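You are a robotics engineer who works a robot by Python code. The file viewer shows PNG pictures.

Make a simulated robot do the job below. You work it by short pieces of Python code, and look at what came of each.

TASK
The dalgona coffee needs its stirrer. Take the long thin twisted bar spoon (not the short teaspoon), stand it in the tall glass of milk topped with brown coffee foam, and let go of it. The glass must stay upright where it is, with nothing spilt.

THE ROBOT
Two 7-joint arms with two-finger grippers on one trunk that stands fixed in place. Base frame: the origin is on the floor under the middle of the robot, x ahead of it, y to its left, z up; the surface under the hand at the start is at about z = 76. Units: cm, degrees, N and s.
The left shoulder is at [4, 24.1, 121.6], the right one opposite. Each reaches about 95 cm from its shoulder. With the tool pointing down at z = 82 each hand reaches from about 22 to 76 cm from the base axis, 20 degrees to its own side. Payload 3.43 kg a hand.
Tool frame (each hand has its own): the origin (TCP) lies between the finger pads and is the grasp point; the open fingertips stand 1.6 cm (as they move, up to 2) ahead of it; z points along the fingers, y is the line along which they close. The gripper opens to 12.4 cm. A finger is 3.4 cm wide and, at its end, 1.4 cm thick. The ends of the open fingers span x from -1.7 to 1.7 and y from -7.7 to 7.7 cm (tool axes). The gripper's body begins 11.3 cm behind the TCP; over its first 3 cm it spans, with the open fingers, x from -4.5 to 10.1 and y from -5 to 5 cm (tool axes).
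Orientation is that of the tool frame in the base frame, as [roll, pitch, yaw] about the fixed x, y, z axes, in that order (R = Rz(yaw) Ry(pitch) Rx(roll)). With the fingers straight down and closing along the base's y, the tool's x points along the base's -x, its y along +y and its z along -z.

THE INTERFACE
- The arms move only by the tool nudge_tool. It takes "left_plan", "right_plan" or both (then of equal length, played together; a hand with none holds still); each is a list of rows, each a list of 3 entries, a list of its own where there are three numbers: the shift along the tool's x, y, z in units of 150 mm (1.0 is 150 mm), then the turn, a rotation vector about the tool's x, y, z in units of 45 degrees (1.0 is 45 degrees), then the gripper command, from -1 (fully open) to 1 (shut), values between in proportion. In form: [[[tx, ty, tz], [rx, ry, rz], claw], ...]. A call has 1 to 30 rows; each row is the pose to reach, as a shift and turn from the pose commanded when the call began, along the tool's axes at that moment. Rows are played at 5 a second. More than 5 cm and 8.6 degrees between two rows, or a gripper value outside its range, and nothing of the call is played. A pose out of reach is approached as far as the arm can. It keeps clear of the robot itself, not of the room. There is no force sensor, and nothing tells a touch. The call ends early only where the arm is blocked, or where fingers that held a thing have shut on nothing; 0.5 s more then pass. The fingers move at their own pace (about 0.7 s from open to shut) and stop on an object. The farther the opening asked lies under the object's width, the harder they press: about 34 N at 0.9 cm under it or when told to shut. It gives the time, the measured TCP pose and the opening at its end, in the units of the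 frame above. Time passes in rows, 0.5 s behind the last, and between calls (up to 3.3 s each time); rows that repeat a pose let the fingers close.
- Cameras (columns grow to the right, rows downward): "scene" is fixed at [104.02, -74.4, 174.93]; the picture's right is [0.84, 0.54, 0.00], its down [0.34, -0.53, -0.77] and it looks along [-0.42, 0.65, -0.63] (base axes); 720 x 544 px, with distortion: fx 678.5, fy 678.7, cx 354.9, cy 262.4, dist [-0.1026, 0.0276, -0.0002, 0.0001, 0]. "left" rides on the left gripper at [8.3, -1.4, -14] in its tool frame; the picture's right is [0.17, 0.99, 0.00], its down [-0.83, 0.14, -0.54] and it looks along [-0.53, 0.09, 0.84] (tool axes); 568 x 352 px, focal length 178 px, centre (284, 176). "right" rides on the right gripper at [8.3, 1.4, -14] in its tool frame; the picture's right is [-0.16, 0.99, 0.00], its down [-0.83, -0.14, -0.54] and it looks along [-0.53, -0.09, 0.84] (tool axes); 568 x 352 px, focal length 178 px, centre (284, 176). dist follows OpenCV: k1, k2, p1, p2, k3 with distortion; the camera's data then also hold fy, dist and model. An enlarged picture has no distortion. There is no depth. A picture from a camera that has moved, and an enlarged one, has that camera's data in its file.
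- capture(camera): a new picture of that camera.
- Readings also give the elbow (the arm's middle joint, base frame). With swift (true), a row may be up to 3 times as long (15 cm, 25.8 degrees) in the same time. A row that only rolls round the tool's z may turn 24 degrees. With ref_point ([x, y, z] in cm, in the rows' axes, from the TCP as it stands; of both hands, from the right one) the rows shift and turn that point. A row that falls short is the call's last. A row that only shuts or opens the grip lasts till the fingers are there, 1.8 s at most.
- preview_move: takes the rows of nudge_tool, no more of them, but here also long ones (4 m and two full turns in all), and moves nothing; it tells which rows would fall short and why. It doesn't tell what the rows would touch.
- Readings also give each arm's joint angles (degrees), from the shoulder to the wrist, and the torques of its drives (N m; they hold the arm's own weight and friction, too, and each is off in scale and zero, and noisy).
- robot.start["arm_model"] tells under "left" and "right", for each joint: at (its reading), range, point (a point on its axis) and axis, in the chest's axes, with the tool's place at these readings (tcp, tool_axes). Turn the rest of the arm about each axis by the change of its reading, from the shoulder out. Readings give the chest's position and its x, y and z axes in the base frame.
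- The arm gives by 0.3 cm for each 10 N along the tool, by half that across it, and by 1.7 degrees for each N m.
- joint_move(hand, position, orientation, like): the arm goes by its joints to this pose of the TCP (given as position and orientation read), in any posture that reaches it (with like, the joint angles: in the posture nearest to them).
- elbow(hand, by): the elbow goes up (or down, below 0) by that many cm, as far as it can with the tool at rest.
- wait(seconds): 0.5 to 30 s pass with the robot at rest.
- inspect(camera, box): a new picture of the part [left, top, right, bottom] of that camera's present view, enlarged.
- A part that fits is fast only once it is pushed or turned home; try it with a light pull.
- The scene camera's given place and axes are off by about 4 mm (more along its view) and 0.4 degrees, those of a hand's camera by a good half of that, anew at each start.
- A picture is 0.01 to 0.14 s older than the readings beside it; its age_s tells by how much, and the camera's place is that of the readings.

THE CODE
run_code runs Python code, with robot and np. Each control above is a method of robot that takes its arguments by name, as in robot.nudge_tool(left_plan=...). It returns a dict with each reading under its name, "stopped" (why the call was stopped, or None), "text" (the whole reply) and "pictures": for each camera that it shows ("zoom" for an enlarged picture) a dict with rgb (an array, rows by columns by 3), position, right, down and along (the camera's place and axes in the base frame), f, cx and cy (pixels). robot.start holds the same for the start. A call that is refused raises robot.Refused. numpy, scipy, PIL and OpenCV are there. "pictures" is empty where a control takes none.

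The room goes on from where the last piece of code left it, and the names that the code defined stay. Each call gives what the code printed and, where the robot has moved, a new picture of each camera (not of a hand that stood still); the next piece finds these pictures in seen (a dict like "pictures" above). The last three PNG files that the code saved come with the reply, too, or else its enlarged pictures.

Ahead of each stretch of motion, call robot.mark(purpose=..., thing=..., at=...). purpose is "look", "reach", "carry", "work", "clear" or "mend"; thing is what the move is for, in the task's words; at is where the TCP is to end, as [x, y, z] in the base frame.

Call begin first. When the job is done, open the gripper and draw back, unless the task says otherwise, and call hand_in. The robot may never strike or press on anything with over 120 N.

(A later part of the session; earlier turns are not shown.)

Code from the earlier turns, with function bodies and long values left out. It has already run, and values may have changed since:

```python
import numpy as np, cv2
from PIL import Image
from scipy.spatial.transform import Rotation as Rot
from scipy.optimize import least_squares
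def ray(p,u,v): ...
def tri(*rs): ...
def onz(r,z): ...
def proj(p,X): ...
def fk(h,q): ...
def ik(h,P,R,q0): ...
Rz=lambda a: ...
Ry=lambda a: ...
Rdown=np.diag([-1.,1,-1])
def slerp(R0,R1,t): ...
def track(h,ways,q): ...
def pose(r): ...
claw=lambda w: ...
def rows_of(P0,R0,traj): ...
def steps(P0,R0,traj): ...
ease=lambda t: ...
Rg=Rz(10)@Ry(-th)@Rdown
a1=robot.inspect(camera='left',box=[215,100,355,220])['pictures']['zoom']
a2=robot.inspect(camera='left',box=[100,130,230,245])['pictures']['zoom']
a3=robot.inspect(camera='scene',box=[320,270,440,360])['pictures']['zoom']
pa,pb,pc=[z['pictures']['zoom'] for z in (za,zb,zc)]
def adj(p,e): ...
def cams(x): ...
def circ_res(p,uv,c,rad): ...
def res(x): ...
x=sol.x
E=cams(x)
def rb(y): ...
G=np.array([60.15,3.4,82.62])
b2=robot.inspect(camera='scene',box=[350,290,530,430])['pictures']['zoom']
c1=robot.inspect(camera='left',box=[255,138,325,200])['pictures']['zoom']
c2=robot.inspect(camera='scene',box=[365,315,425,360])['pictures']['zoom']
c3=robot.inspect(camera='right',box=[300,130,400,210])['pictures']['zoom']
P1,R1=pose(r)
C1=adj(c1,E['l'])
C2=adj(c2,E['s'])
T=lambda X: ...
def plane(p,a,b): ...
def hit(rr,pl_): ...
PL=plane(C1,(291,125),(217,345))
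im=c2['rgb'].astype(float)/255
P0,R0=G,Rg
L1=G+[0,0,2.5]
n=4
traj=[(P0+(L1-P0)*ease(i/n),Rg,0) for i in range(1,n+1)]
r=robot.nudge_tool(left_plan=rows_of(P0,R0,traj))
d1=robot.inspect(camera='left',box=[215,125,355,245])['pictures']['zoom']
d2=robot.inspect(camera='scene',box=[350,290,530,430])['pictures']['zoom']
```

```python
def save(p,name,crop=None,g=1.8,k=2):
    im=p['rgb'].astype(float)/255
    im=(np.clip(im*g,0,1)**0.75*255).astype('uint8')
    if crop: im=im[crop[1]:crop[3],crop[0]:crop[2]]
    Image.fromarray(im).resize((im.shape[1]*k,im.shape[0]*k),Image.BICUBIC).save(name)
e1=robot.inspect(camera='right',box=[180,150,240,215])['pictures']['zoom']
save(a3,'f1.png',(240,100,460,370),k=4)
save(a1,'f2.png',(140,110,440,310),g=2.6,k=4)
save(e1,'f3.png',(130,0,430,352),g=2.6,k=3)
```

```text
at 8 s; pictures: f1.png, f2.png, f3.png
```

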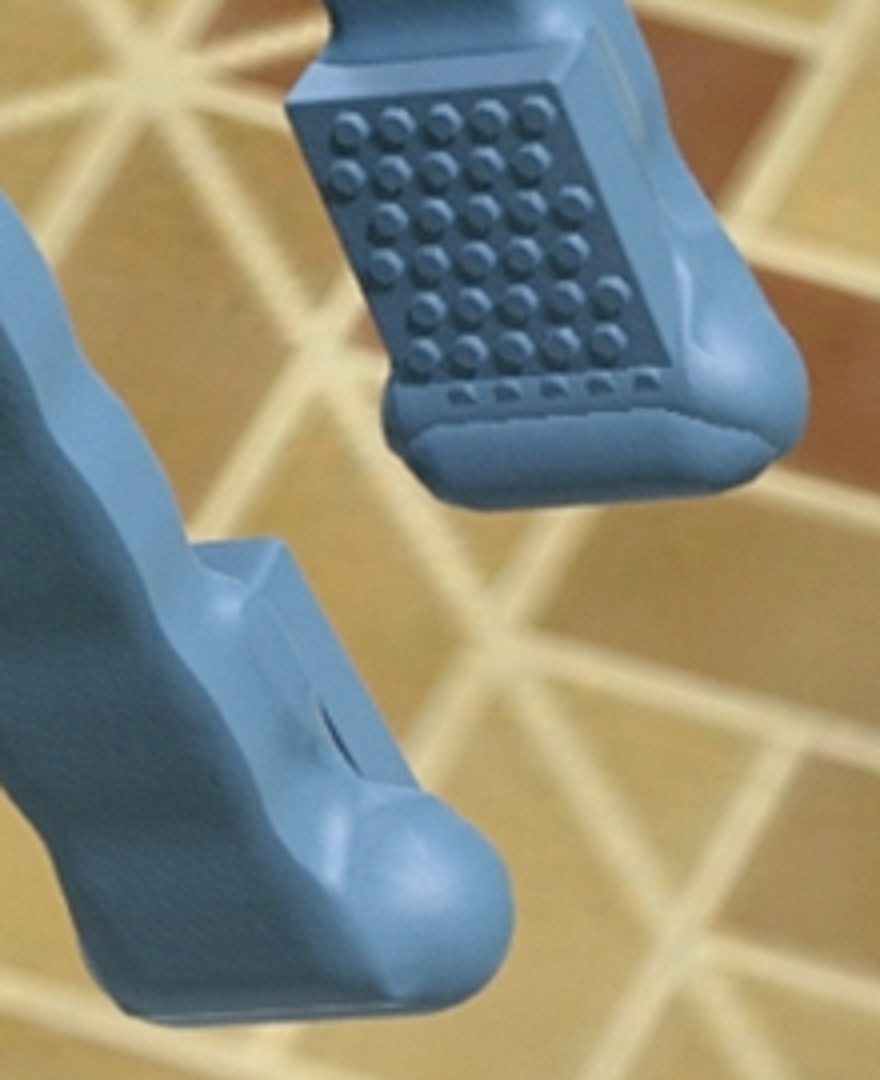

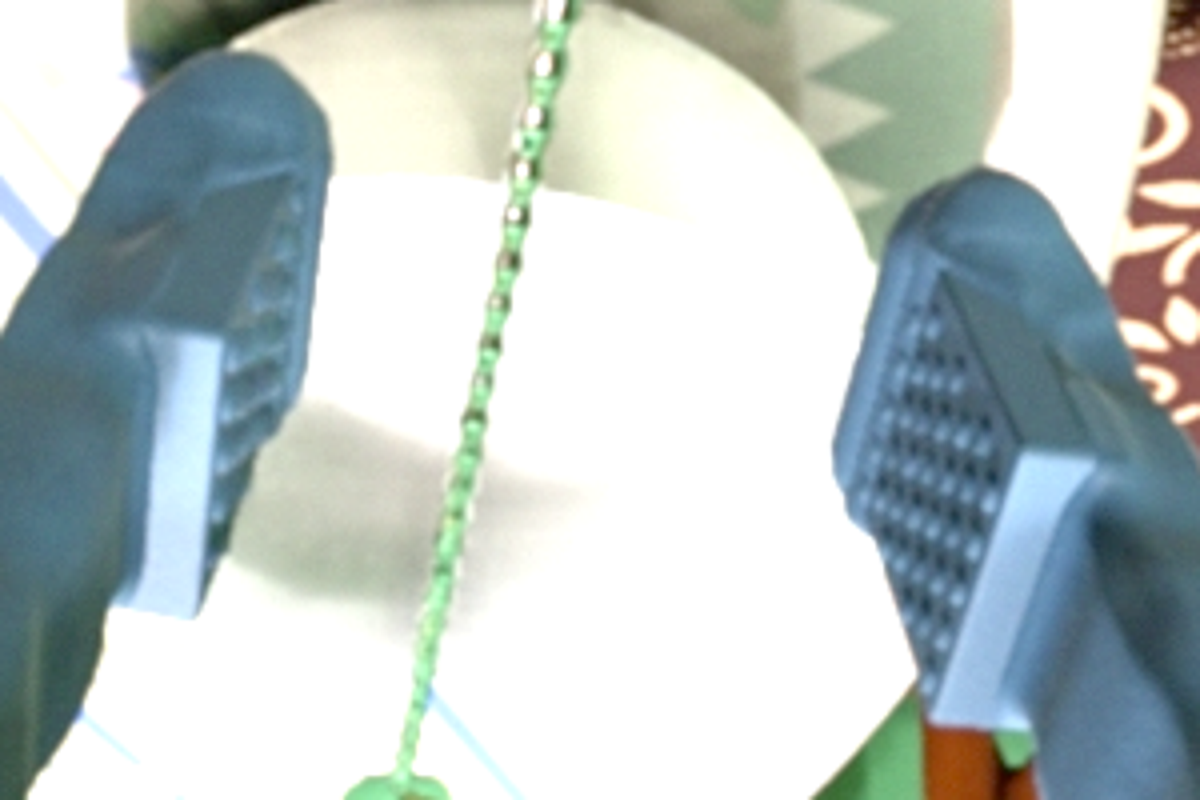

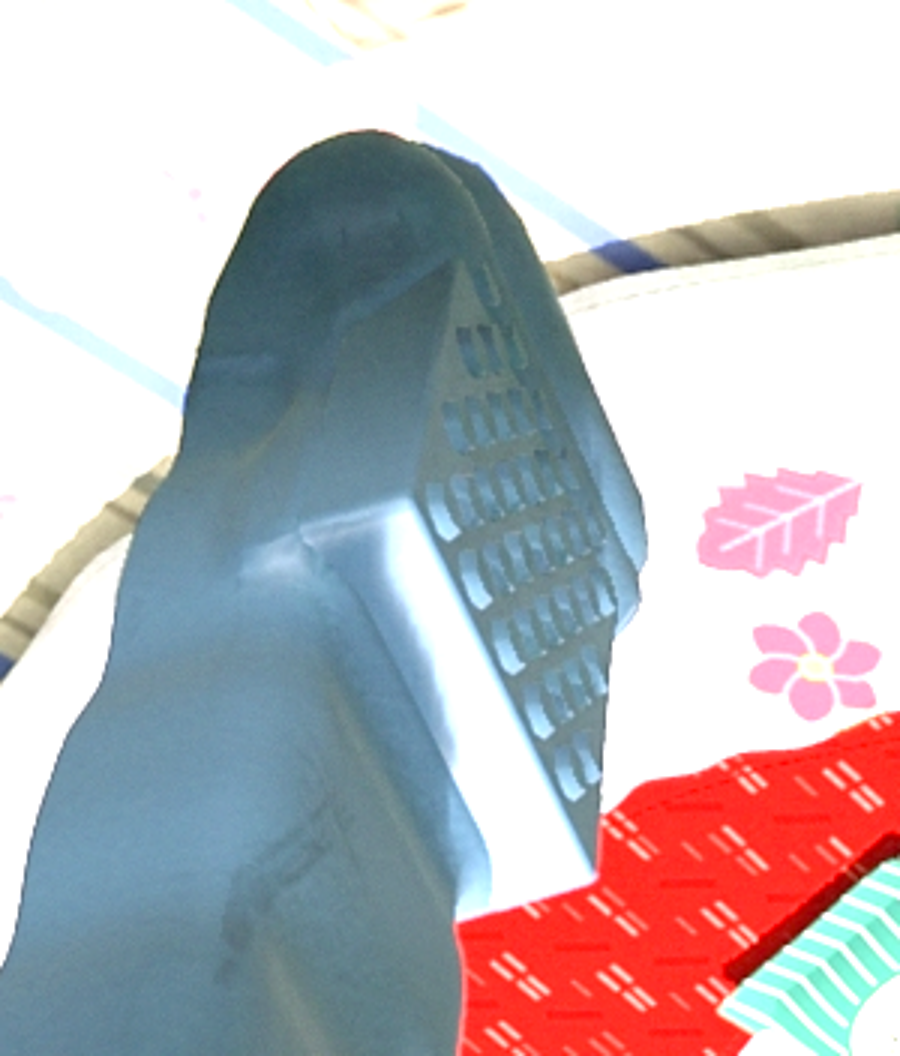

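```python
Pa=np.array([57.3,3.0,89.72]);Ra=Rot.from_euler('xyz',[-179.9,24.8,-170.1],degrees=True).as_matrix()
Ta=lambda X:(Ra.T@(np.array(X)-Pa)).round(2)
A1=adj(a1,E['l']);A3=adj(a3,E['s'])
Q=[]
for nm,a,b in (('top +x',(395.5,222.5),(312,125.75)),('top -x',(372,290.5),(378.25,120.5)),('bot +x',(376.25,178),(340,196.25))):
    X,e=tri(ray(A1,*a),ray(A3,*b));print(nm,Ta(X),e);Q.append(X)
X,e=tri(ray(A1,189,264),ray(A3,311,235));print('-y top -x',Ta(X),e)
nrm=np.cross(Q[1]-Q[0],Q[2]-Q[0]);PLp=(Q[0],nrm/np.linalg.norm(nrm))
for nm,b in (('bot -x',(407.5,191.75)),('groove',(377.5,203.5)),('lip sil',(390,225.75))): print(nm,Ta(hit(ray(A3,*b),PLp)))
print('view dir in tool',Ra.T@ray(A3,390,225)[1])
for uv in ((359.5,176.25),(348.75,220),(222.5,152.5),(215.75,206)): print(Ta(hit(ray(A1,*uv),(Pa+Ra[:,2]*1.3,Ra[:,2]))))
# rod now
P2,R2=pose(r);T2=lambda X:(R2.T@(np.array(X)-P2)).round(2)
g1=robot.inspect(camera='left',box=[255,138,325,200])['pictures']['zoom']
g2=robot.inspect(camera='scene',box=[365,306,425,351])['pictures']['zoom']
```

```text
top +x [ 1.28  3.   -1.87] [0.0, 0.0]
top -x [-1.16  2.96 -1.91] [0.02, 0.02]
bot +x [1.3  2.82 0.73] [0.05, 0.05]
-y top -x [-1.14 -2.53 -1.82] [0.01, 0.01]
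bot -x [-1.13  2.78  0.77]
groove [0.11 2.78 1.13]
lip sil [-0.    2.72  1.98]
view dir in tool [0.52 0.68 0.52]
[0.95 2.48 1.3 ]
[-0.78  2.53  1.3 ]
[ 1.07 -2.07  1.3 ]
[-0.96 -2.08  1.3 ]
at 8 s; pictures: 030_zoom.png, 031_zoom.png
```

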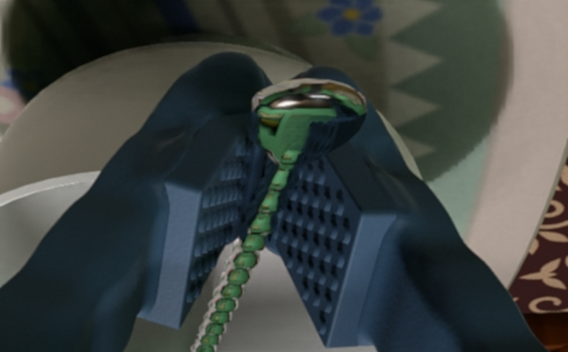

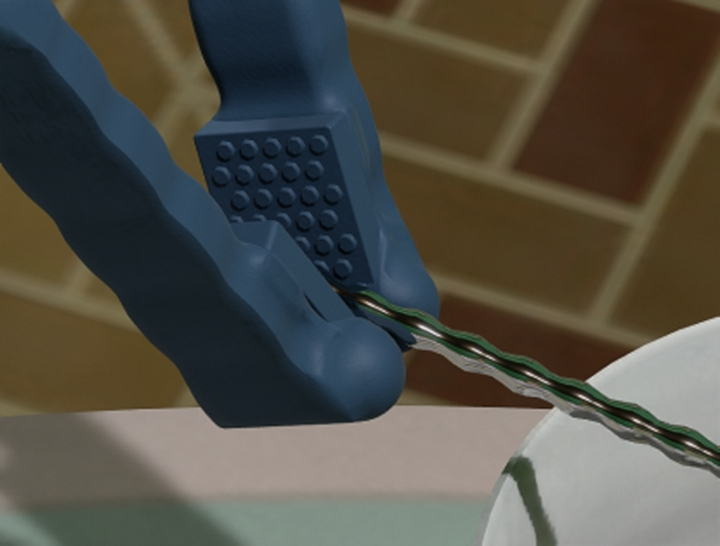

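```python
G1=adj(g1,E['l']);G2=adj(g2,E['s'])
PL=plane(G1,(288,160),(207,345))
for uv in ((360,303),(450,347),(560,397),(715,462)): print(T2(hit(ray(G2,*uv),PL)),hit(ray(G2,*uv),PL))
D1=adj(d1,E['l']);D2=adj(d2,E['s'])
print('neck',tri(ray(D1,238,264),ray(D2,581,332)))
PL=plane(C1,(291,125),(217,345))
for uv in ((430,335),(520,361),(715,423)): print('before',T(hit(ray(C2,*uv),PL)),hit(ray(C2,*uv),PL))
q=np.array(r['left_joint angles'])
Rv=Rz(10)@Rdown
for yw in (120,130,140):
    print(yw)
    for o in track('left',[(np.array([66.8,4.6,83.8]),Rv),(np.array([66,4.6,95]),Rv),(np.array([73.1,-11,114]),Rz(yw)@Ry(90)@Rdown),(np.array([73.1,-11,98]),Rz(yw)@Ry(90)@Rdown),(np.array([75.5,-14,97]),Rz(yw)@Ry(72)@Rdown)],q): print('   ',o)
```

```text
[-1.27 -0.14  0.33] [61.17  3.69 85.38]
[-2.44 -0.11  1.32] [62.63  3.98 84.99]
[-3.94 -0.12  2.41] [64.42  4.28 84.64]
[-6.1  -0.17  3.79] [66.94  4.67 84.31]
neck (array([80.78,  6.96, 81.97]), [0.04, 0.04])
before [-2.09  0.17  1.02] [62.34  4.05 82.63]
before [-3.47  0.14  1.59] [63.82  4.28 82.7 ]
before [-6.37  0.11  2.97] [66.98  4.79 82.68]
120
    (array([  81.,    4.,  -98.,   45., -118.,   93., -156.]), np.float64(0.01))
    (array([  92.,    8.,  -98.,   55., -116.,  102., -156.]), np.float64(0.0))
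    (array([  56.,   11.,  -42.,   76., -103.,   35.,  -48.]), np.float64(0.03))
    (array([ 43.,   4., -34.,  63., -87.,  38., -85.]), np.float64(0.01))
    (array([  56.,    4.,  -49.,   56., -106.,   40.,  -56.]), np.float64(0.01))
130
    (array([  81.,    4.,  -98.,   45., -118.,   93., -156.]), np.float64(0.01))
    (array([  92.,    8.,  -98.,   55., -116.,  102., -156.]), np.float64(0.0))
    (array([  48.,    4.,  -32.,   84., -137.,   39.,  -29.]), np.float64(0.03))
    (array([  38.,    4.,  -35.,   71., -104.,   24.,  -62.]), np.float64(0.02))
    (array([  49.,    0.,  -40.,   65., -138.,   40.,  -34.]), np.float64(0.01))
140
    (array([  81.,    4.,  -98.,   45., -118.,   93., -156.]), np.float64(0.01))
    (array([  92.,    8.,  -98.,   55., -116.,  102., -156.]), np.float64(0.0))
    (array([  41.,   -5.,  -25.,   88., -162.,   44.,  -22.]), np.float64(0.31))
    (array([  33.,   -1.,  -33.,   77., -142.,   19.,  -29.]), np.float64(0.01))
    (array([  47.,   -0.,  -43.,   70., -162.,   39.,   -7.]), np.float64(0.12))
at 8 s; pictures: none, as the robot has not moved
```

```python
from math import comb
def bez(ps,s):
    n=len(ps)-1;return sum(comb(n,i)*s**i*(1-s)**(n-i)*np.array(p,float) for i,p in enumerate(ps))
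P0,R0=L1,Rg
Gd=G+[0,0,-0.05]
G2p=np.array([66.9,4.66,83.72])
traj=[(P0+(Gd-P0)*ease(i/4),Rg,0) for i in range(1,5)]+[(Gd,Rg,2.8)]
n=11
for i in range(1,n+1):
    s=ease(i/n)
    traj.append((bez([Gd,Gd+[-0.5,-0.1,5],G2p+[0.5,0.1,4.2],G2p],s),slerp(Rg,Rv,s),2.8))
for P,R,w in traj[4:]:
    tips=np.array([P+R@[a,b,2.0] for a in(-1.7,0,1.7) for b in (-2.8,-1.4,1.4,2.8)])
    dr=np.linalg.norm(tips[:,:2]-x[31:33],axis=1)-6.65
    print(P,np.hypot(dr,np.maximum(tips[:,2]-82.45,0)).min().round(2))
print(steps(P0,R0,traj))
rows=rows_of(P0,R0,traj)
pv=robot.preview_move(left_plan=rows);print(pv['text'])
if 'every row' in pv['text']:
    robot.mark(purpose='mend',thing='long twisted bar spoon',at=G2p.tolist())
    r=robot.nudge_tool(left_plan=rows);print(r['text'])
    h1=robot.inspect(camera='left',box=[240,120,330,200])['pictures']['zoom']
    h2=robot.inspect(camera='scene',box=[380,305,480,380])['pictures']['zoom']
```

```text
[60.15  3.4  82.57] 1.33
[60.13  3.4  82.91] 1.37
[60.2   3.41 83.77] 1.34
[60.6   3.48 84.84] 1.48
[61.49  3.65 85.82] 1.98
[62.79  3.89 86.45] 2.14
[64.26  4.17 86.61] 2.06
[65.56  4.41 86.27] 1.62
[66.45  4.58 85.56] 1.14
[66.85  4.65 84.71] 0.88
[66.92  4.66 84.01] 0.86
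[66.9   4.66 83.72] 0.83
(np.float64(1.5019250288818118), np.float64(3.3996994740796405))
every row is in reach
time: 11.8
left_position: [66.79, 4.69, 83.88]
left_orientation: [179.9, 0.3, -170.0]
left_finger_gap: 2.8
left_joint angles: [81.9, 4.4, -100.1, 45.6, -115.8, 91.4, -155.4]
left_joint torques: [27.32, -1.01, 6.64, -0.56, -0.06, 0.02, 0.06]
left_elbow: [40.31, 24.18, 115.54]
right_position: [38.1, -16.52, 116.65]
right_orientation: [179.9, -0.1, 179.8]
right_finger_gap: 12.39
right_joint angles: [115.6, 45.2, -85.1, 120.7, -105.6, 124.2, -144.4]
right_joint torques: [17.68, -1.76, 8.75, -3.67, -0.03, 0.0, -0.09]
right_elbow: [29.04, -48.04, 133.67]
left joints allow a turn about the tool's z of: [10.0, -340.0]
chest position: [0.05, -0.05, 121.53]
chest axes: [[1.0, 0.0, 0.0], [0.0, 1.0, 0.0], [0.0, 0.0, 1.0]]
at 12 s; pictures: scene, left, 034_zoom.png, 035_zoom.png
```

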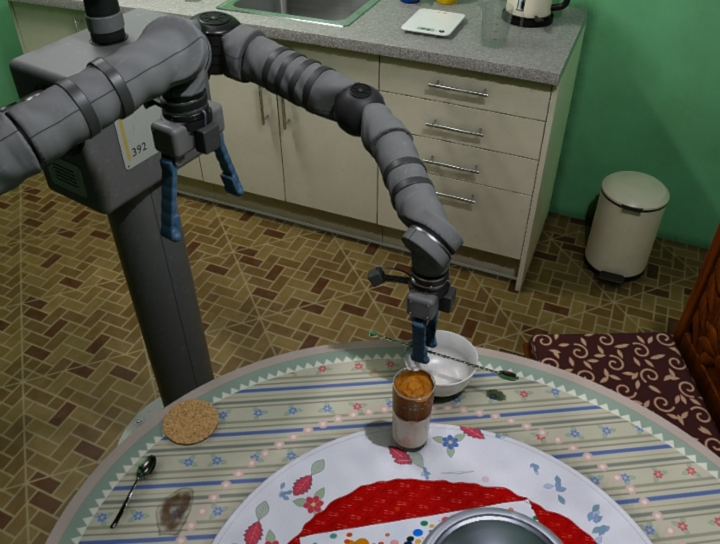

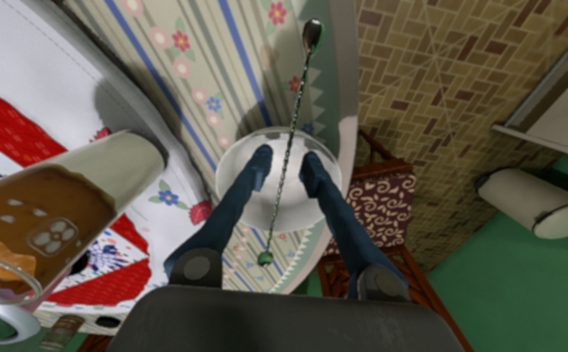

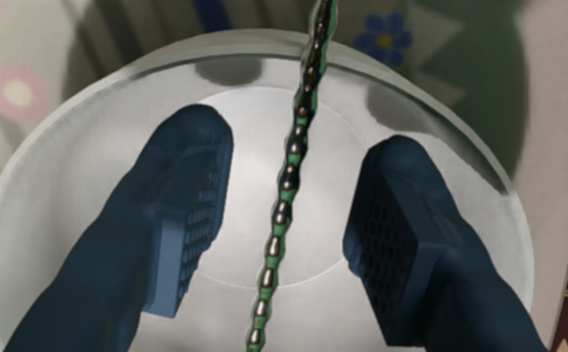

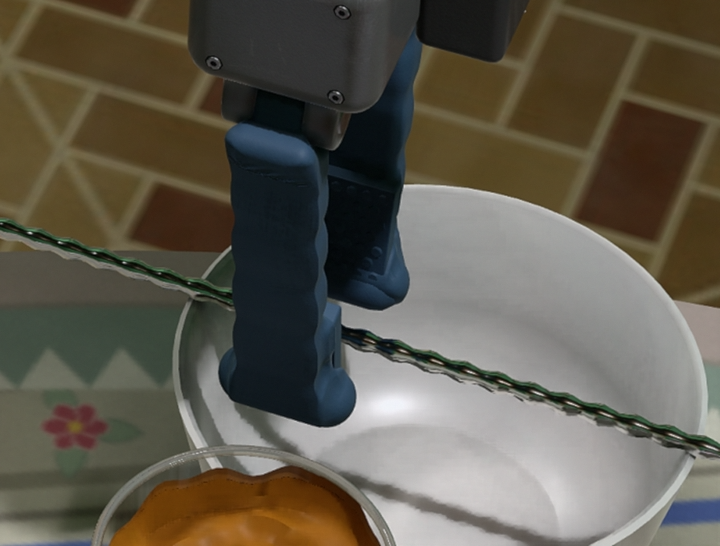

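```python
P2,R2=pose(r)
H1=adj(h1,E['l']);H2=adj(h2,E['s'])
PL=plane(H1,(321,20),(257,340))
for uv in ((10,230),(200,290),(370,342),(560,401),(710,448)): print(T2(hit(ray(H2,*uv),PL)),hit(ray(H2,*uv),PL))
for nm,a,b in (('+y top -x',(388,345),(394,195)),('+y bot -x',(358,263),(384,281)),('-y top -x',(174,318),(341,307))):
    X,e=tri(ray(H1,*a),ray(H2,*b));print(nm,T2(X),e)
save(h2,'h2.png',(200,160,460,440),g=1.6,k=4)
```

```text
[8.41 0.1  1.16] [58.5   3.33 82.68]
[3.09 0.1  1.26] [63.73  4.25 82.6 ]
[-1.55  0.09  1.28] [68.31  5.05 82.61]
[-6.62  0.08  1.34] [73.3   5.92 82.58]
[-10.54   0.07   1.4 ] [77.16  6.59 82.54]
+y top -x [-1.22  2.39 -1.76] [0.02, 0.02]
+y bot -x [-1.24  2.04  1.08] [0.04, 0.04]
-y top -x [-1.22 -1.91 -1.8 ] [0.03, 0.03]
at 12 s; pictures: h2.png
```

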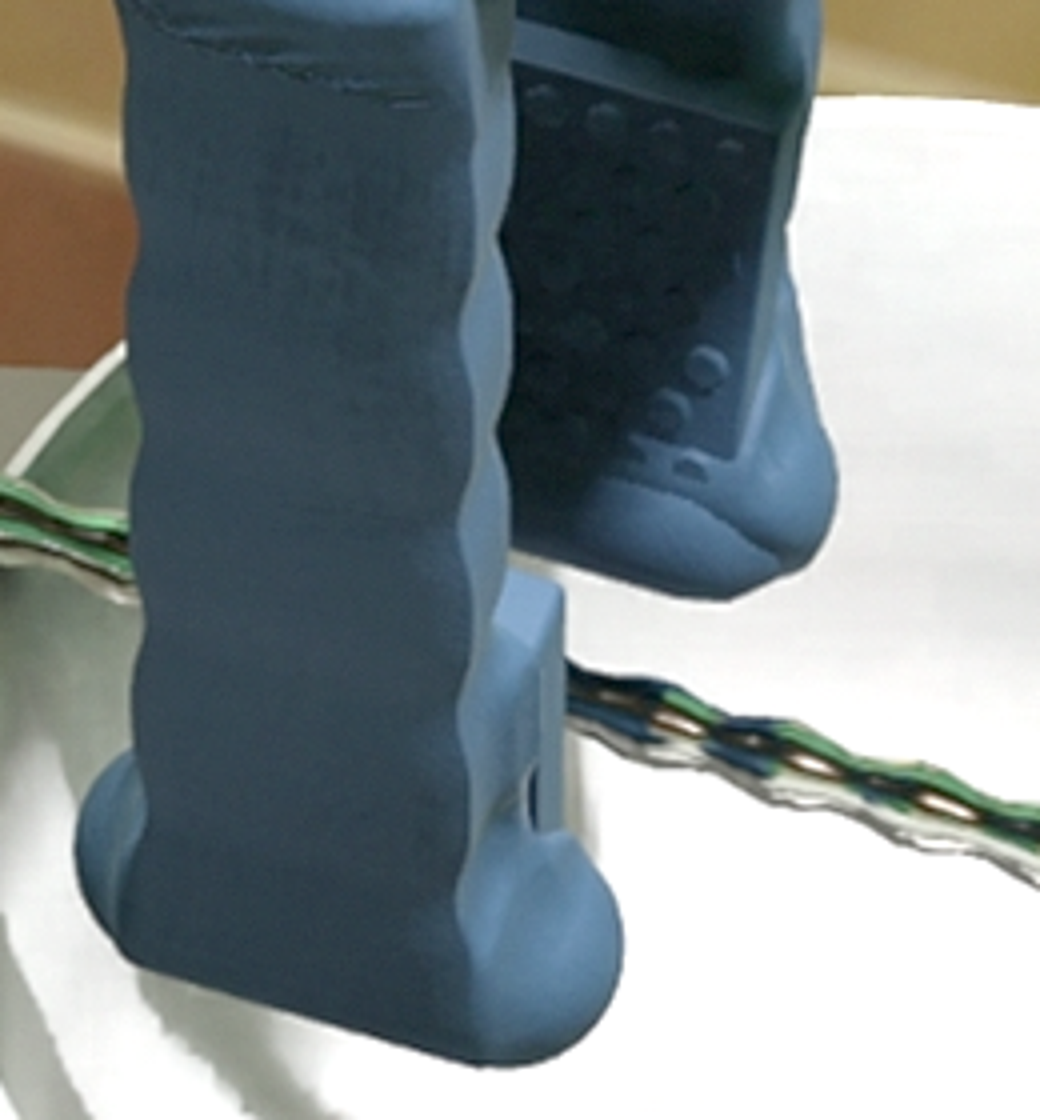

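```python
G3=G2p+Rv@[0,-0.13,0.2]
traj=[(G3,Rv,2.0),(G3,Rv,0)]
robot.mark(purpose='reach',thing='long twisted bar spoon',at=G3.tolist())
r=robot.nudge_tool(left_plan=rows_of(G2p,Rv,traj));print(r['text'])
h1=robot.inspect(camera='left',box=[240,120,330,200])['pictures']['zoom']
h2=robot.inspect(camera='scene',box=[380,305,480,380])['pictures']['zoom']
```

```text
time: 12.6
left_position: [66.78, 4.64, 83.49]
left_orientation: [-180.0, 0.0, -170.0]
left_finger_gap: 0.32
left_joint angles: [81.6, 3.8, -100.0, 44.2, -115.5, 91.4, -156.2]
left_joint torques: [26.85, -0.17, 6.25, -0.56, 0.11, 0.15, 0.04]
left_elbow: [40.41, 23.45, 115.78]
right_position: [38.1, -16.53, 116.65]
right_orientation: [179.9, -0.1, 179.7]
right_finger_gap: 12.39
right_joint angles: [115.6, 45.2, -85.1, 120.7, -105.6, 124.2, -144.4]
right_joint torques: [18.15, -3.08, 8.77, -4.05, -0.15, 0.05, 0.03]
right_elbow: [29.04, -48.04, 133.67]
left joints allow a turn about the tool's z of: [10.0, -340.0]
chest position: [0.05, -0.06, 121.53]
chest axes: [[1.0, 0.0, 0.0], [0.0, 1.0, 0.0], [0.0, 0.0, 1.0]]
at 13 s; pictures: scene, left, 038_zoom.png, 039_zoom.png
```

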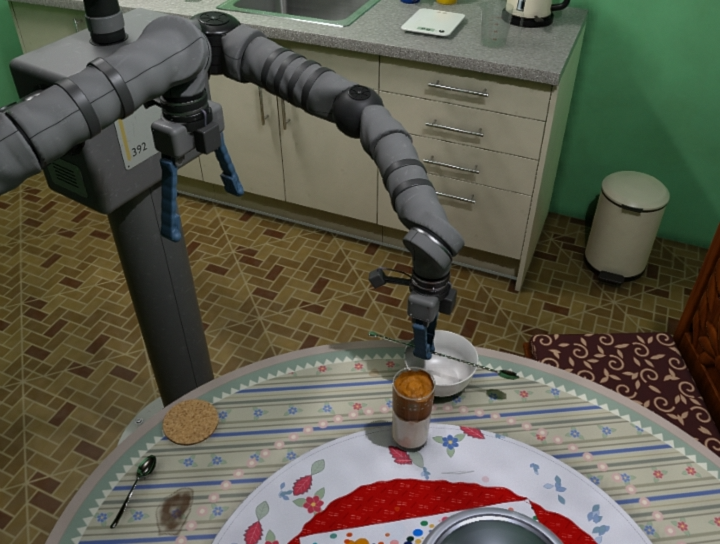

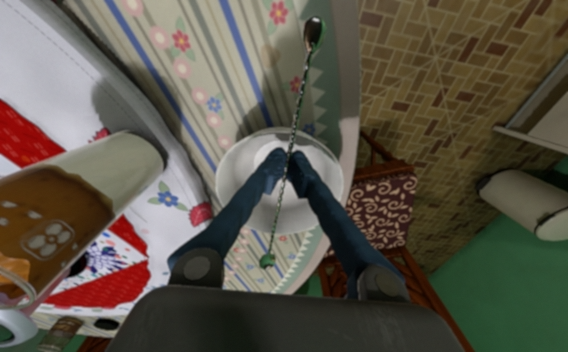

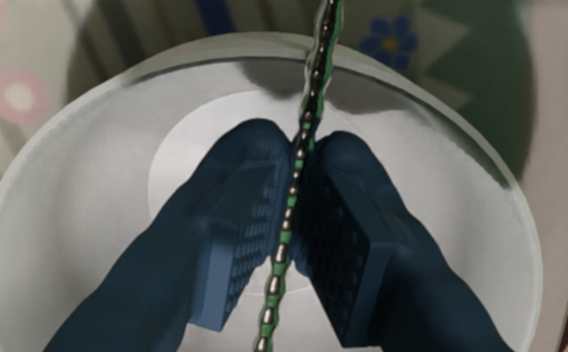

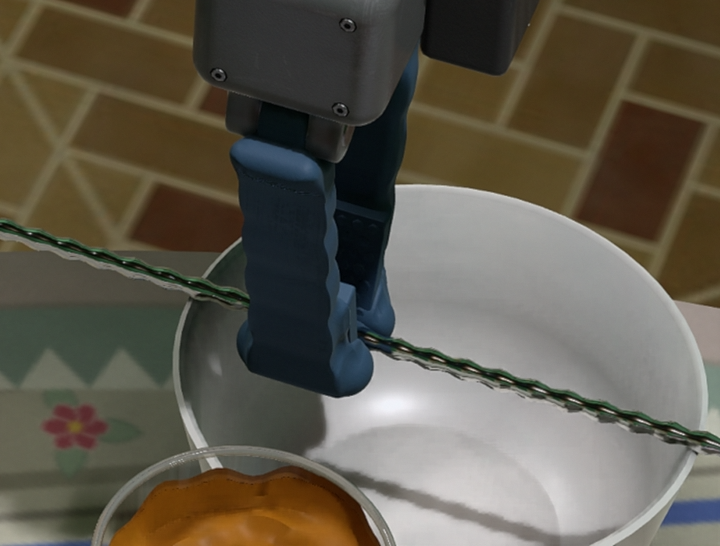

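```python
L2=G3+[0,0,4]
traj=[(G3+(L2-G3)*ease(i/4),Rv,0) for i in range(1,5)]
robot.mark(purpose='carry',thing='long twisted bar spoon',at=L2.tolist())
r=robot.nudge_tool(left_plan=rows_of(G3,Rv,traj));print(r['text'])
d1=robot.inspect(camera='left',box=[220,215,320,285])['pictures']['zoom']
d2=robot.inspect(camera='scene',box=[350,290,530,430])['pictures']['zoom']
d3=robot.inspect(camera='left',box=[265,5,365,75])['pictures']['zoom']
```

```text
time: 13.9
left_position: [66.75, 4.63, 87.49]
left_orientation: [-180.0, -0.1, -170.1]
left_finger_gap: 0.32
left_joint angles: [85.5, 5.4, -100.2, 48.1, -114.6, 94.7, -155.9]
left_joint torques: [27.79, 0.61, 6.55, -0.77, 0.17, 0.15, -0.06]
left_elbow: [40.63, 24.44, 118.2]
right_position: [38.1, -16.53, 116.65]
right_orientation: [179.9, -0.1, 179.7]
right_finger_gap: 12.39
right_joint angles: [115.6, 45.2, -85.1, 120.7, -105.6, 124.1, -144.4]
right_joint torques: [18.6, -2.83, 8.64, -3.89, -0.13, 0.02, -0.05]
right_elbow: [29.04, -48.04, 133.67]
left joints allow a turn about the tool's z of: [20.0, -340.0]
chest position: [0.05, -0.06, 121.53]
chest axes: [[1.0, 0.0, 0.0], [0.0, 1.0, 0.0], [0.0, 0.0, 1.0]]
at 14 s; pictures: scene, left, 042_zoom.png, 043_zoom.png, 044_zoom.png
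```

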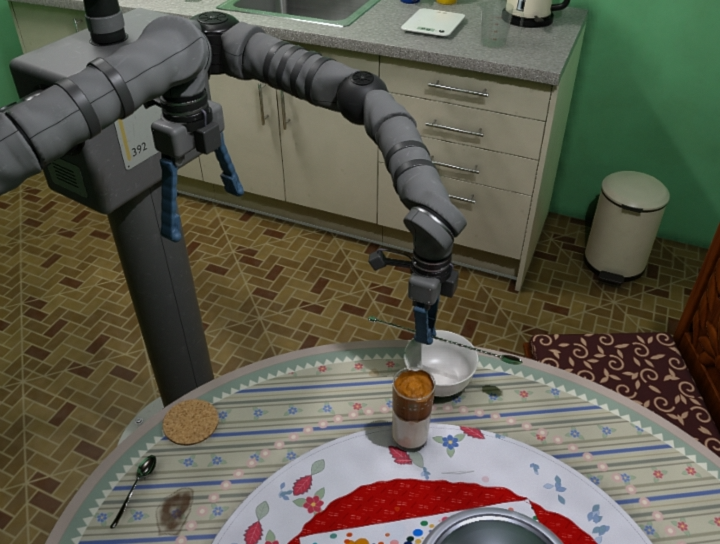

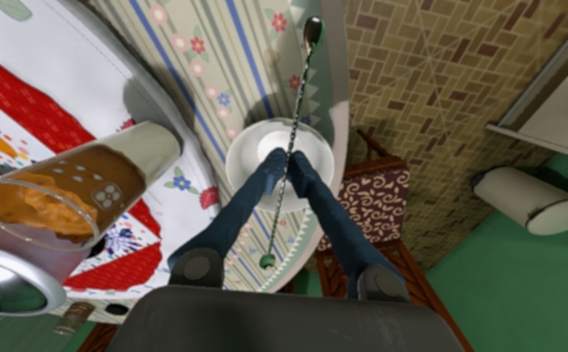

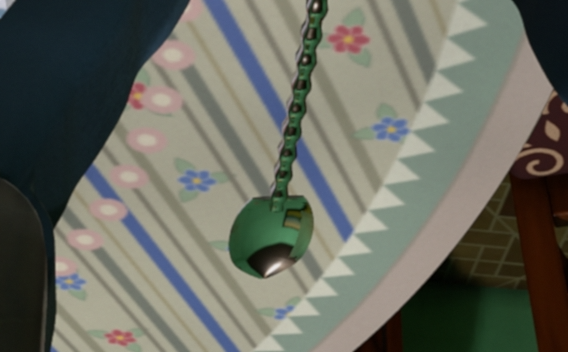

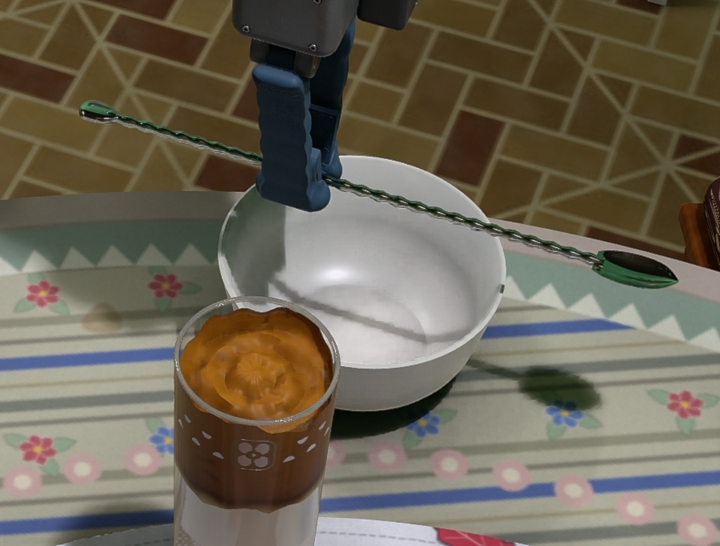

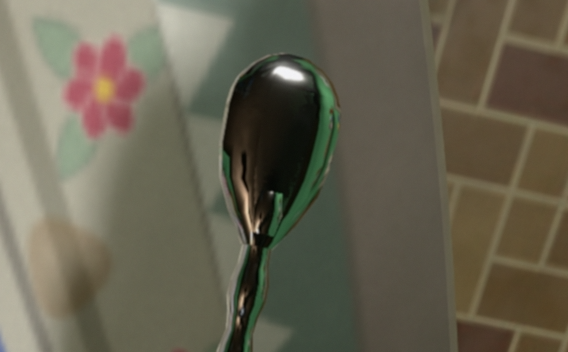

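```python
P2,R2=pose(r)
D1=adj(d1,E['l']);D2=adj(d2,E['s']);D3=adj(d3,E['l'])
for nm,p,a,b in (('neck',D1,(278,200),(596,261)),('tip',D1,(264,278),(678,280)),('knobneck',D3,(256,243),(117,117)),('end',D3,(288,54),(80,107))):
    X,e=tri(ray(p,*a),ray(D2,*b));print(nm,T2(X),e)
def rb(y): return np.r_[circ_res(adj(pa,E['s']),[(272,503),(215,486),(330,489),(360,463),(185,457)],np.r_[y[2:4],y[0]],y[1]),circ_res(adj(a2,E['l']),[(320,31),(360,42),(390,63)],np.r_[y[2:4],y[0]],y[1]),circ_res(adj(pb,E['r']),[(217,64),(185,73),(248,72)],np.r_[y[2:4],y[0]],y[1]),(y[2:4]-x[27:29])*10]
s2=least_squares(rb,[79,2.8,73.1,-11]);print(s2.x,s2.fun)
k1=robot.inspect(camera='left',box=[0,105,215,265])['pictures']['zoom']
k2=robot.inspect(camera='scene',box=[365,362,485,455])['pictures']['zoom']
def overlay(p,c,name,circles,ptsl=[],k=2):
    im=cv2.resize((np.clip(p['rgb']/255*1.3,0,1)**.8*255).astype('uint8'),None,fx=k,fy=k,interpolation=cv2.INTER_CUBIC);t=np.linspace(0,2*np.pi,50)
    for cc,rad in circles:
        for u,v in proj(adj(p,E[c]),np.array(cc)+rad*np.c_[np.cos(t),np.sin(t),0*t]): cv2.circle(im,(int(u*k),int(v*k)),1,(0,255,0),-1)
    for X in ptsl:
        u,v=proj(adj(p,E[c]),X)[0];cv2.circle(im,(int(u*k),int(v*k)),3,(255,0,255),-1)
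    Image.fromarray(im).save(name)
circs=[(x[27:30],x[30]),(np.r_[s2.x[2:4],s2.x[0]],s2.x[1])]
overlay(k1,'l','k1.png',circs);overlay(k2,'s','k2.png',circs)
```

```text
neck [-14.23   0.02   0.84] [0.07, 0.07]
tip [-17.89   0.1    0.64] [0.12, 0.12]
knobneck [ 9.08 -0.12  0.58] [0.04, 0.04]
end [10.98 -0.21  0.56] [0.04, 0.04]
[ 79.65   2.96  73.02 -10.95] [-0.14  0.1  -0.84  0.64 -0.21 -0.72  0.06  0.9  -0.21  2.09 -1.14 -0.76  0.17]
at 14 s; pictures: k1.png, k2.png
```

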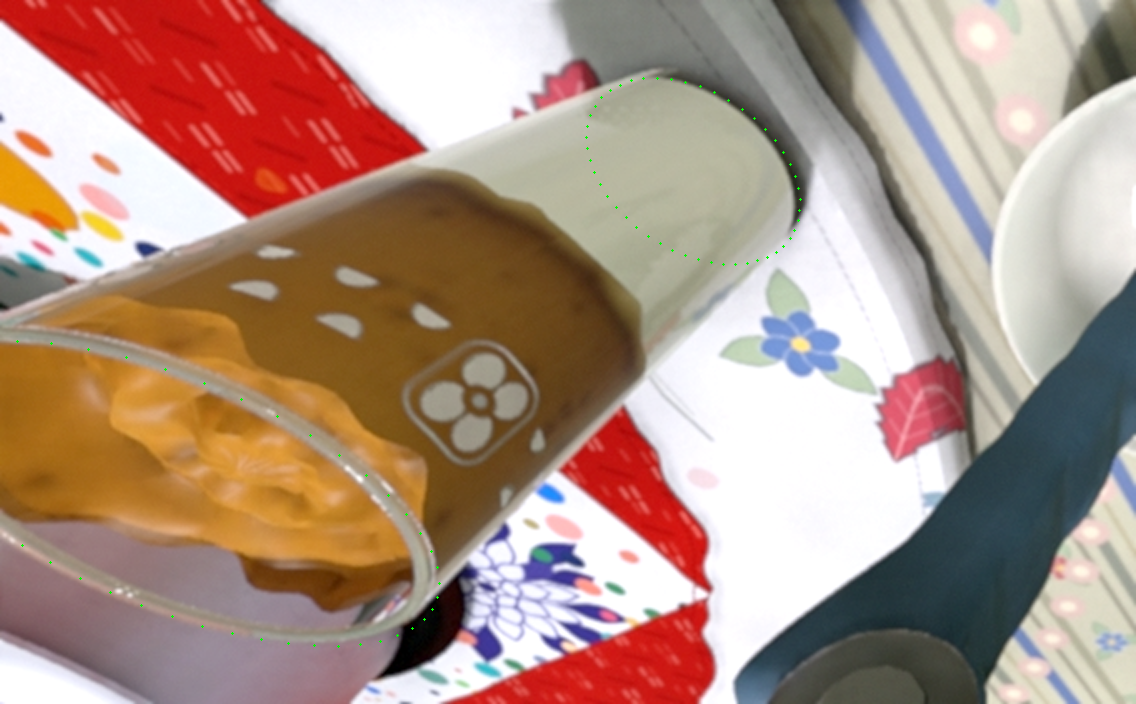

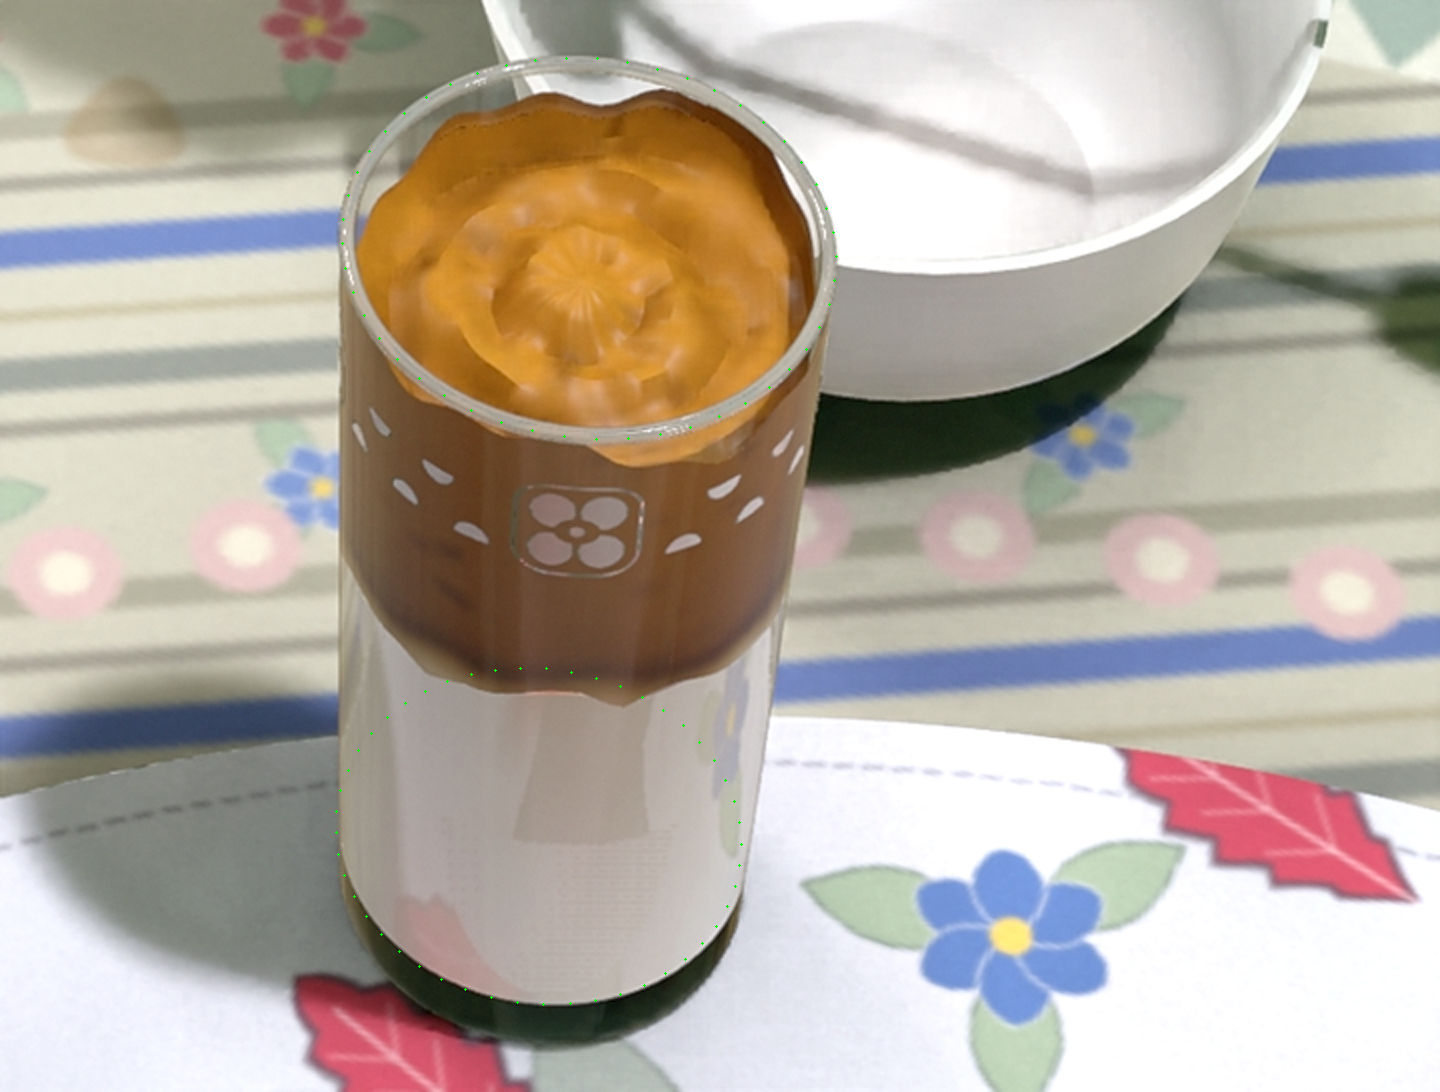

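```python
tipT=np.array([-17.85,0.05,0.6]);endT=np.array([11,-0.1,0.6])
gc=np.array([73.07,-10.96,92.83])
yw,lean=128,14
Ru=Rz(yw)@Ry(90-lean)@Rdown
Pu=gc+[0,0,2.5]-Ru@tipT
print(Pu,Ru[:,2])
def trap(t,a=.25):
    v=1/(1-a)
    return v*t*t/(2*a) if t<a else (1-v*(1-t)**2/(2*a) if t>1-a else v*(t-a/2))
n=26;traj=[];q=np.array(r['left_joint angles'])
for i in range(1,n+1):
    s=trap(i/n)
    P=bez([L2,L2+[-1,0,14],Pu+[-3,5,3],Pu],s);R=slerp(Rv,Ru,s)
    traj.append((P,R,0))
    sp=np.array([P+R@(tipT+(endT-tipT)*t) for t in np.linspace(0,1,30)])
    dg=np.hypot(np.maximum(np.linalg.norm(sp[:,:2]-gc[:2],axis=1)-3.4,0),np.maximum(sp[:,2]-92.9,0)).min()
    q,e=ik('left',P,R,q)
    print(i,P,'tip',sp[0],round(dg,1),q.round(0),round(e,2))
print(steps(L2,Rv,traj))
rows=rows_of(L2,Rv,traj)
pv=robot.preview_move(left_plan=rows);print(pv['text'])
```

```text
[ 75.41 -13.87 112.79] [ 0.6  -0.76 -0.24]
1 [66.91  4.53 87.69] tip [84.46  7.79 87.03] 12.9 [  86.    5. -100.   48. -114.   95. -156.] 0.0
2 [66.88  4.52 88.18] tip [84.35  8.13 87.35] 13.0 [  86.    6.  -99.   48. -114.   95. -155.] 0.0
3 [66.84  4.48 89.01] tip [84.18  8.64 87.88] 13.0 [  86.    7.  -98.   48. -113.   95. -154.] 0.0
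4 [66.82  4.38 90.17] tip [83.92  9.29 88.59] 13.0 [  86.    8.  -97.   49. -112.   96. -153.] 0.0
5 [66.83  4.16 91.65] tip [83.57 10.01 89.46] 12.8 [  87.    9.  -95.   49. -110.   97. -150.] 0.0
6 [66.92  3.78 93.45] tip [83.12 10.68 90.46] 12.4 [  87.   10.  -92.   50. -108.   97. -147.] 0.0
7 [67.1  3.2 95.5] tip [82.56 11.2  91.52] 11.9 [  87.   12.  -89.   50. -106.   97. -144.] 0.0
8 [67.37  2.46 97.55] tip [81.96 11.44 92.51] 11.7 [  87.   13.  -86.   50. -104.   97. -139.] 0.0
9 [67.71  1.59 99.53] tip [81.32 11.39 93.38] 11.7 [  87.   13.  -83.   50. -103.   96. -134.] 0.0
10 [ 68.12   0.62 101.43] tip [80.65 11.06 94.16] 12.0 [  87.   14.  -80.   51. -101.   94. -129.] 0.0
11 [ 68.59  -0.45 103.24] tip [79.96 10.46 94.84] 12.3 [  86.   15.  -77.   52.  -99.   92. -123.] 0.0
12 [ 69.11  -1.59 104.95] tip [79.26  9.59 95.41] 12.6 [  85.   15.  -74.   53.  -98.   89. -116.] 0.0
13 [ 69.67  -2.8  106.53] tip [78.55  8.47 95.89] 12.8 [  84.   15.  -71.   54.  -97.   86. -109.] 0.01
14 [ 70.26  -4.04 107.98] tip [77.84  7.11 96.27] 12.7 [  83.   15.  -68.   56.  -97.   82. -102.] 0.01
15 [ 70.87  -5.3  109.29] tip [77.14  5.55 96.56] 12.2 [ 82.  15. -65.  58. -97.  78. -94.] 0.01
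16 [ 71.5   -6.56 110.43] tip [76.46  3.79 96.75] 11.4 [ 80.  15. -63.  60. -97.  73. -86.] 0.01
17 [ 72.13  -7.82 111.39] tip [75.81  1.87 96.84] 10.1 [ 78.  15. -61.  62. -99.  67. -77.] 0.01
18 [ 72.76  -9.04 112.17] tip [75.2  -0.2  96.84] 8.5 [  76.   15.  -59.   64. -101.   62.  -68.] 0.01
19 [ 73.37 -10.21 112.73] tip [74.64 -2.38 96.73] 6.6 [  75.   14.  -58.   66. -104.   57.  -58.] 0.01
20 [ 73.95 -11.3  113.08] tip [74.14 -4.59 96.53] 4.7 [  73.   13.  -57.   68. -108.   51.  -48.] 0.01
21 [ 74.43 -12.17 113.2 ] tip [73.76 -6.53 96.26] 3.5 [  71.   12.  -56.   70. -113.   47.  -38.] 0.01
22 [ 74.8  -12.83 113.16] tip [73.48 -8.13 95.98] 3.1 [  69.   11.  -55.   71. -119.   45.  -30.] 0.01
23 [ 75.08 -13.31 113.05] tip [73.29 -9.38 95.72] 2.8 [  68.   10.  -54.   72. -124.   43.  -23.] 0.01
24 [ 75.27 -13.63 112.92] tip [ 73.16 -10.26  95.51] 2.6 [  67.    9.  -53.   73. -128.   42.  -19.] 0.01
25 [ 75.37 -13.81 112.83] tip [ 73.09 -10.79  95.38] 2.5 [  66.    9.  -53.   73. -130.   41.  -16.] 0.0
26 [ 75.41 -13.87 112.79] tip [ 73.07 -10.96  95.33] 2.4 [  66.    9.  -53.   73. -131.   41.  -15.] 0.0
(np.float64(2.1893347888844246), np.float64(6.77489734447656))
every row is in reach
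at 14 s; pictures: scene
```

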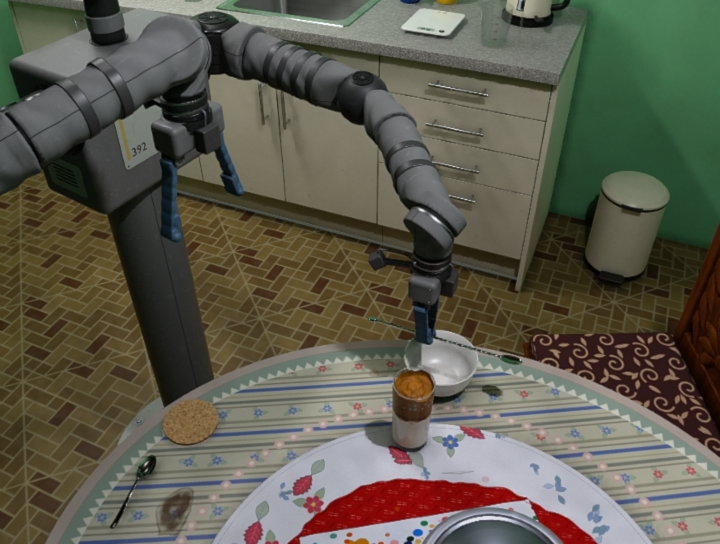

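```python
robot.mark(purpose='carry',thing='long twisted bar spoon',at=Pu.tolist())
r=robot.nudge_tool(left_plan=rows);print(r['text'])
P2,R2=pose(r)
k1=robot.inspect(camera='left',box=[215,225,325,295])['pictures']['zoom']
k2=robot.inspect(camera='scene',box=[340,300,520,455])['pictures']['zoom']
k3=robot.inspect(camera='right',box=[275,180,375,290])['pictures']['zoom']
tp=P2+R2@tipT;print(tp)
overlay(k1,'l','k1.png',circs[:1],[tp]);overlay(k2,'s','k2.png',circs[:1],[tp]);overlay(k3,'r','k3.png',circs[:1],[tp])
```

```text
time: 19.5
left_position: [75.19, -13.78, 112.79]
left_orientation: [-179.4, -76.0, -52.6]
left_finger_gap: 0.32
left_joint angles: [65.7, 8.8, -52.4, 73.5, -131.8, 41.5, -14.8]
left_joint torques: [25.65, -1.96, 7.92, 5.93, 0.0, -1.01, 0.05]
left_elbow: [38.05, 27.61, 107.95]
right_position: [38.1, -16.52, 116.65]
right_orientation: [179.9, -0.1, 179.7]
right_finger_gap: 12.39
right_joint angles: [115.6, 45.2, -85.1, 120.7, -105.6, 124.2, -144.4]
right_joint torques: [18.25, -2.58, 8.43, -3.66, -0.18, 0.07, 0.06]
right_elbow: [29.04, -48.04, 133.67]
left joints allow a turn about the tool's z of: [260.0, -220.0]
chest position: [0.05, -0.06, 121.53]
chest axes: [[1.0, 0.0, 0.0], [0.0, 1.0, 0.0], [0.0, 0.0, 1.0]]
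[ 72.89 -10.84  95.32]
at 19 s; pictures: scene, left, k1.png, k2.png, k3.png
```

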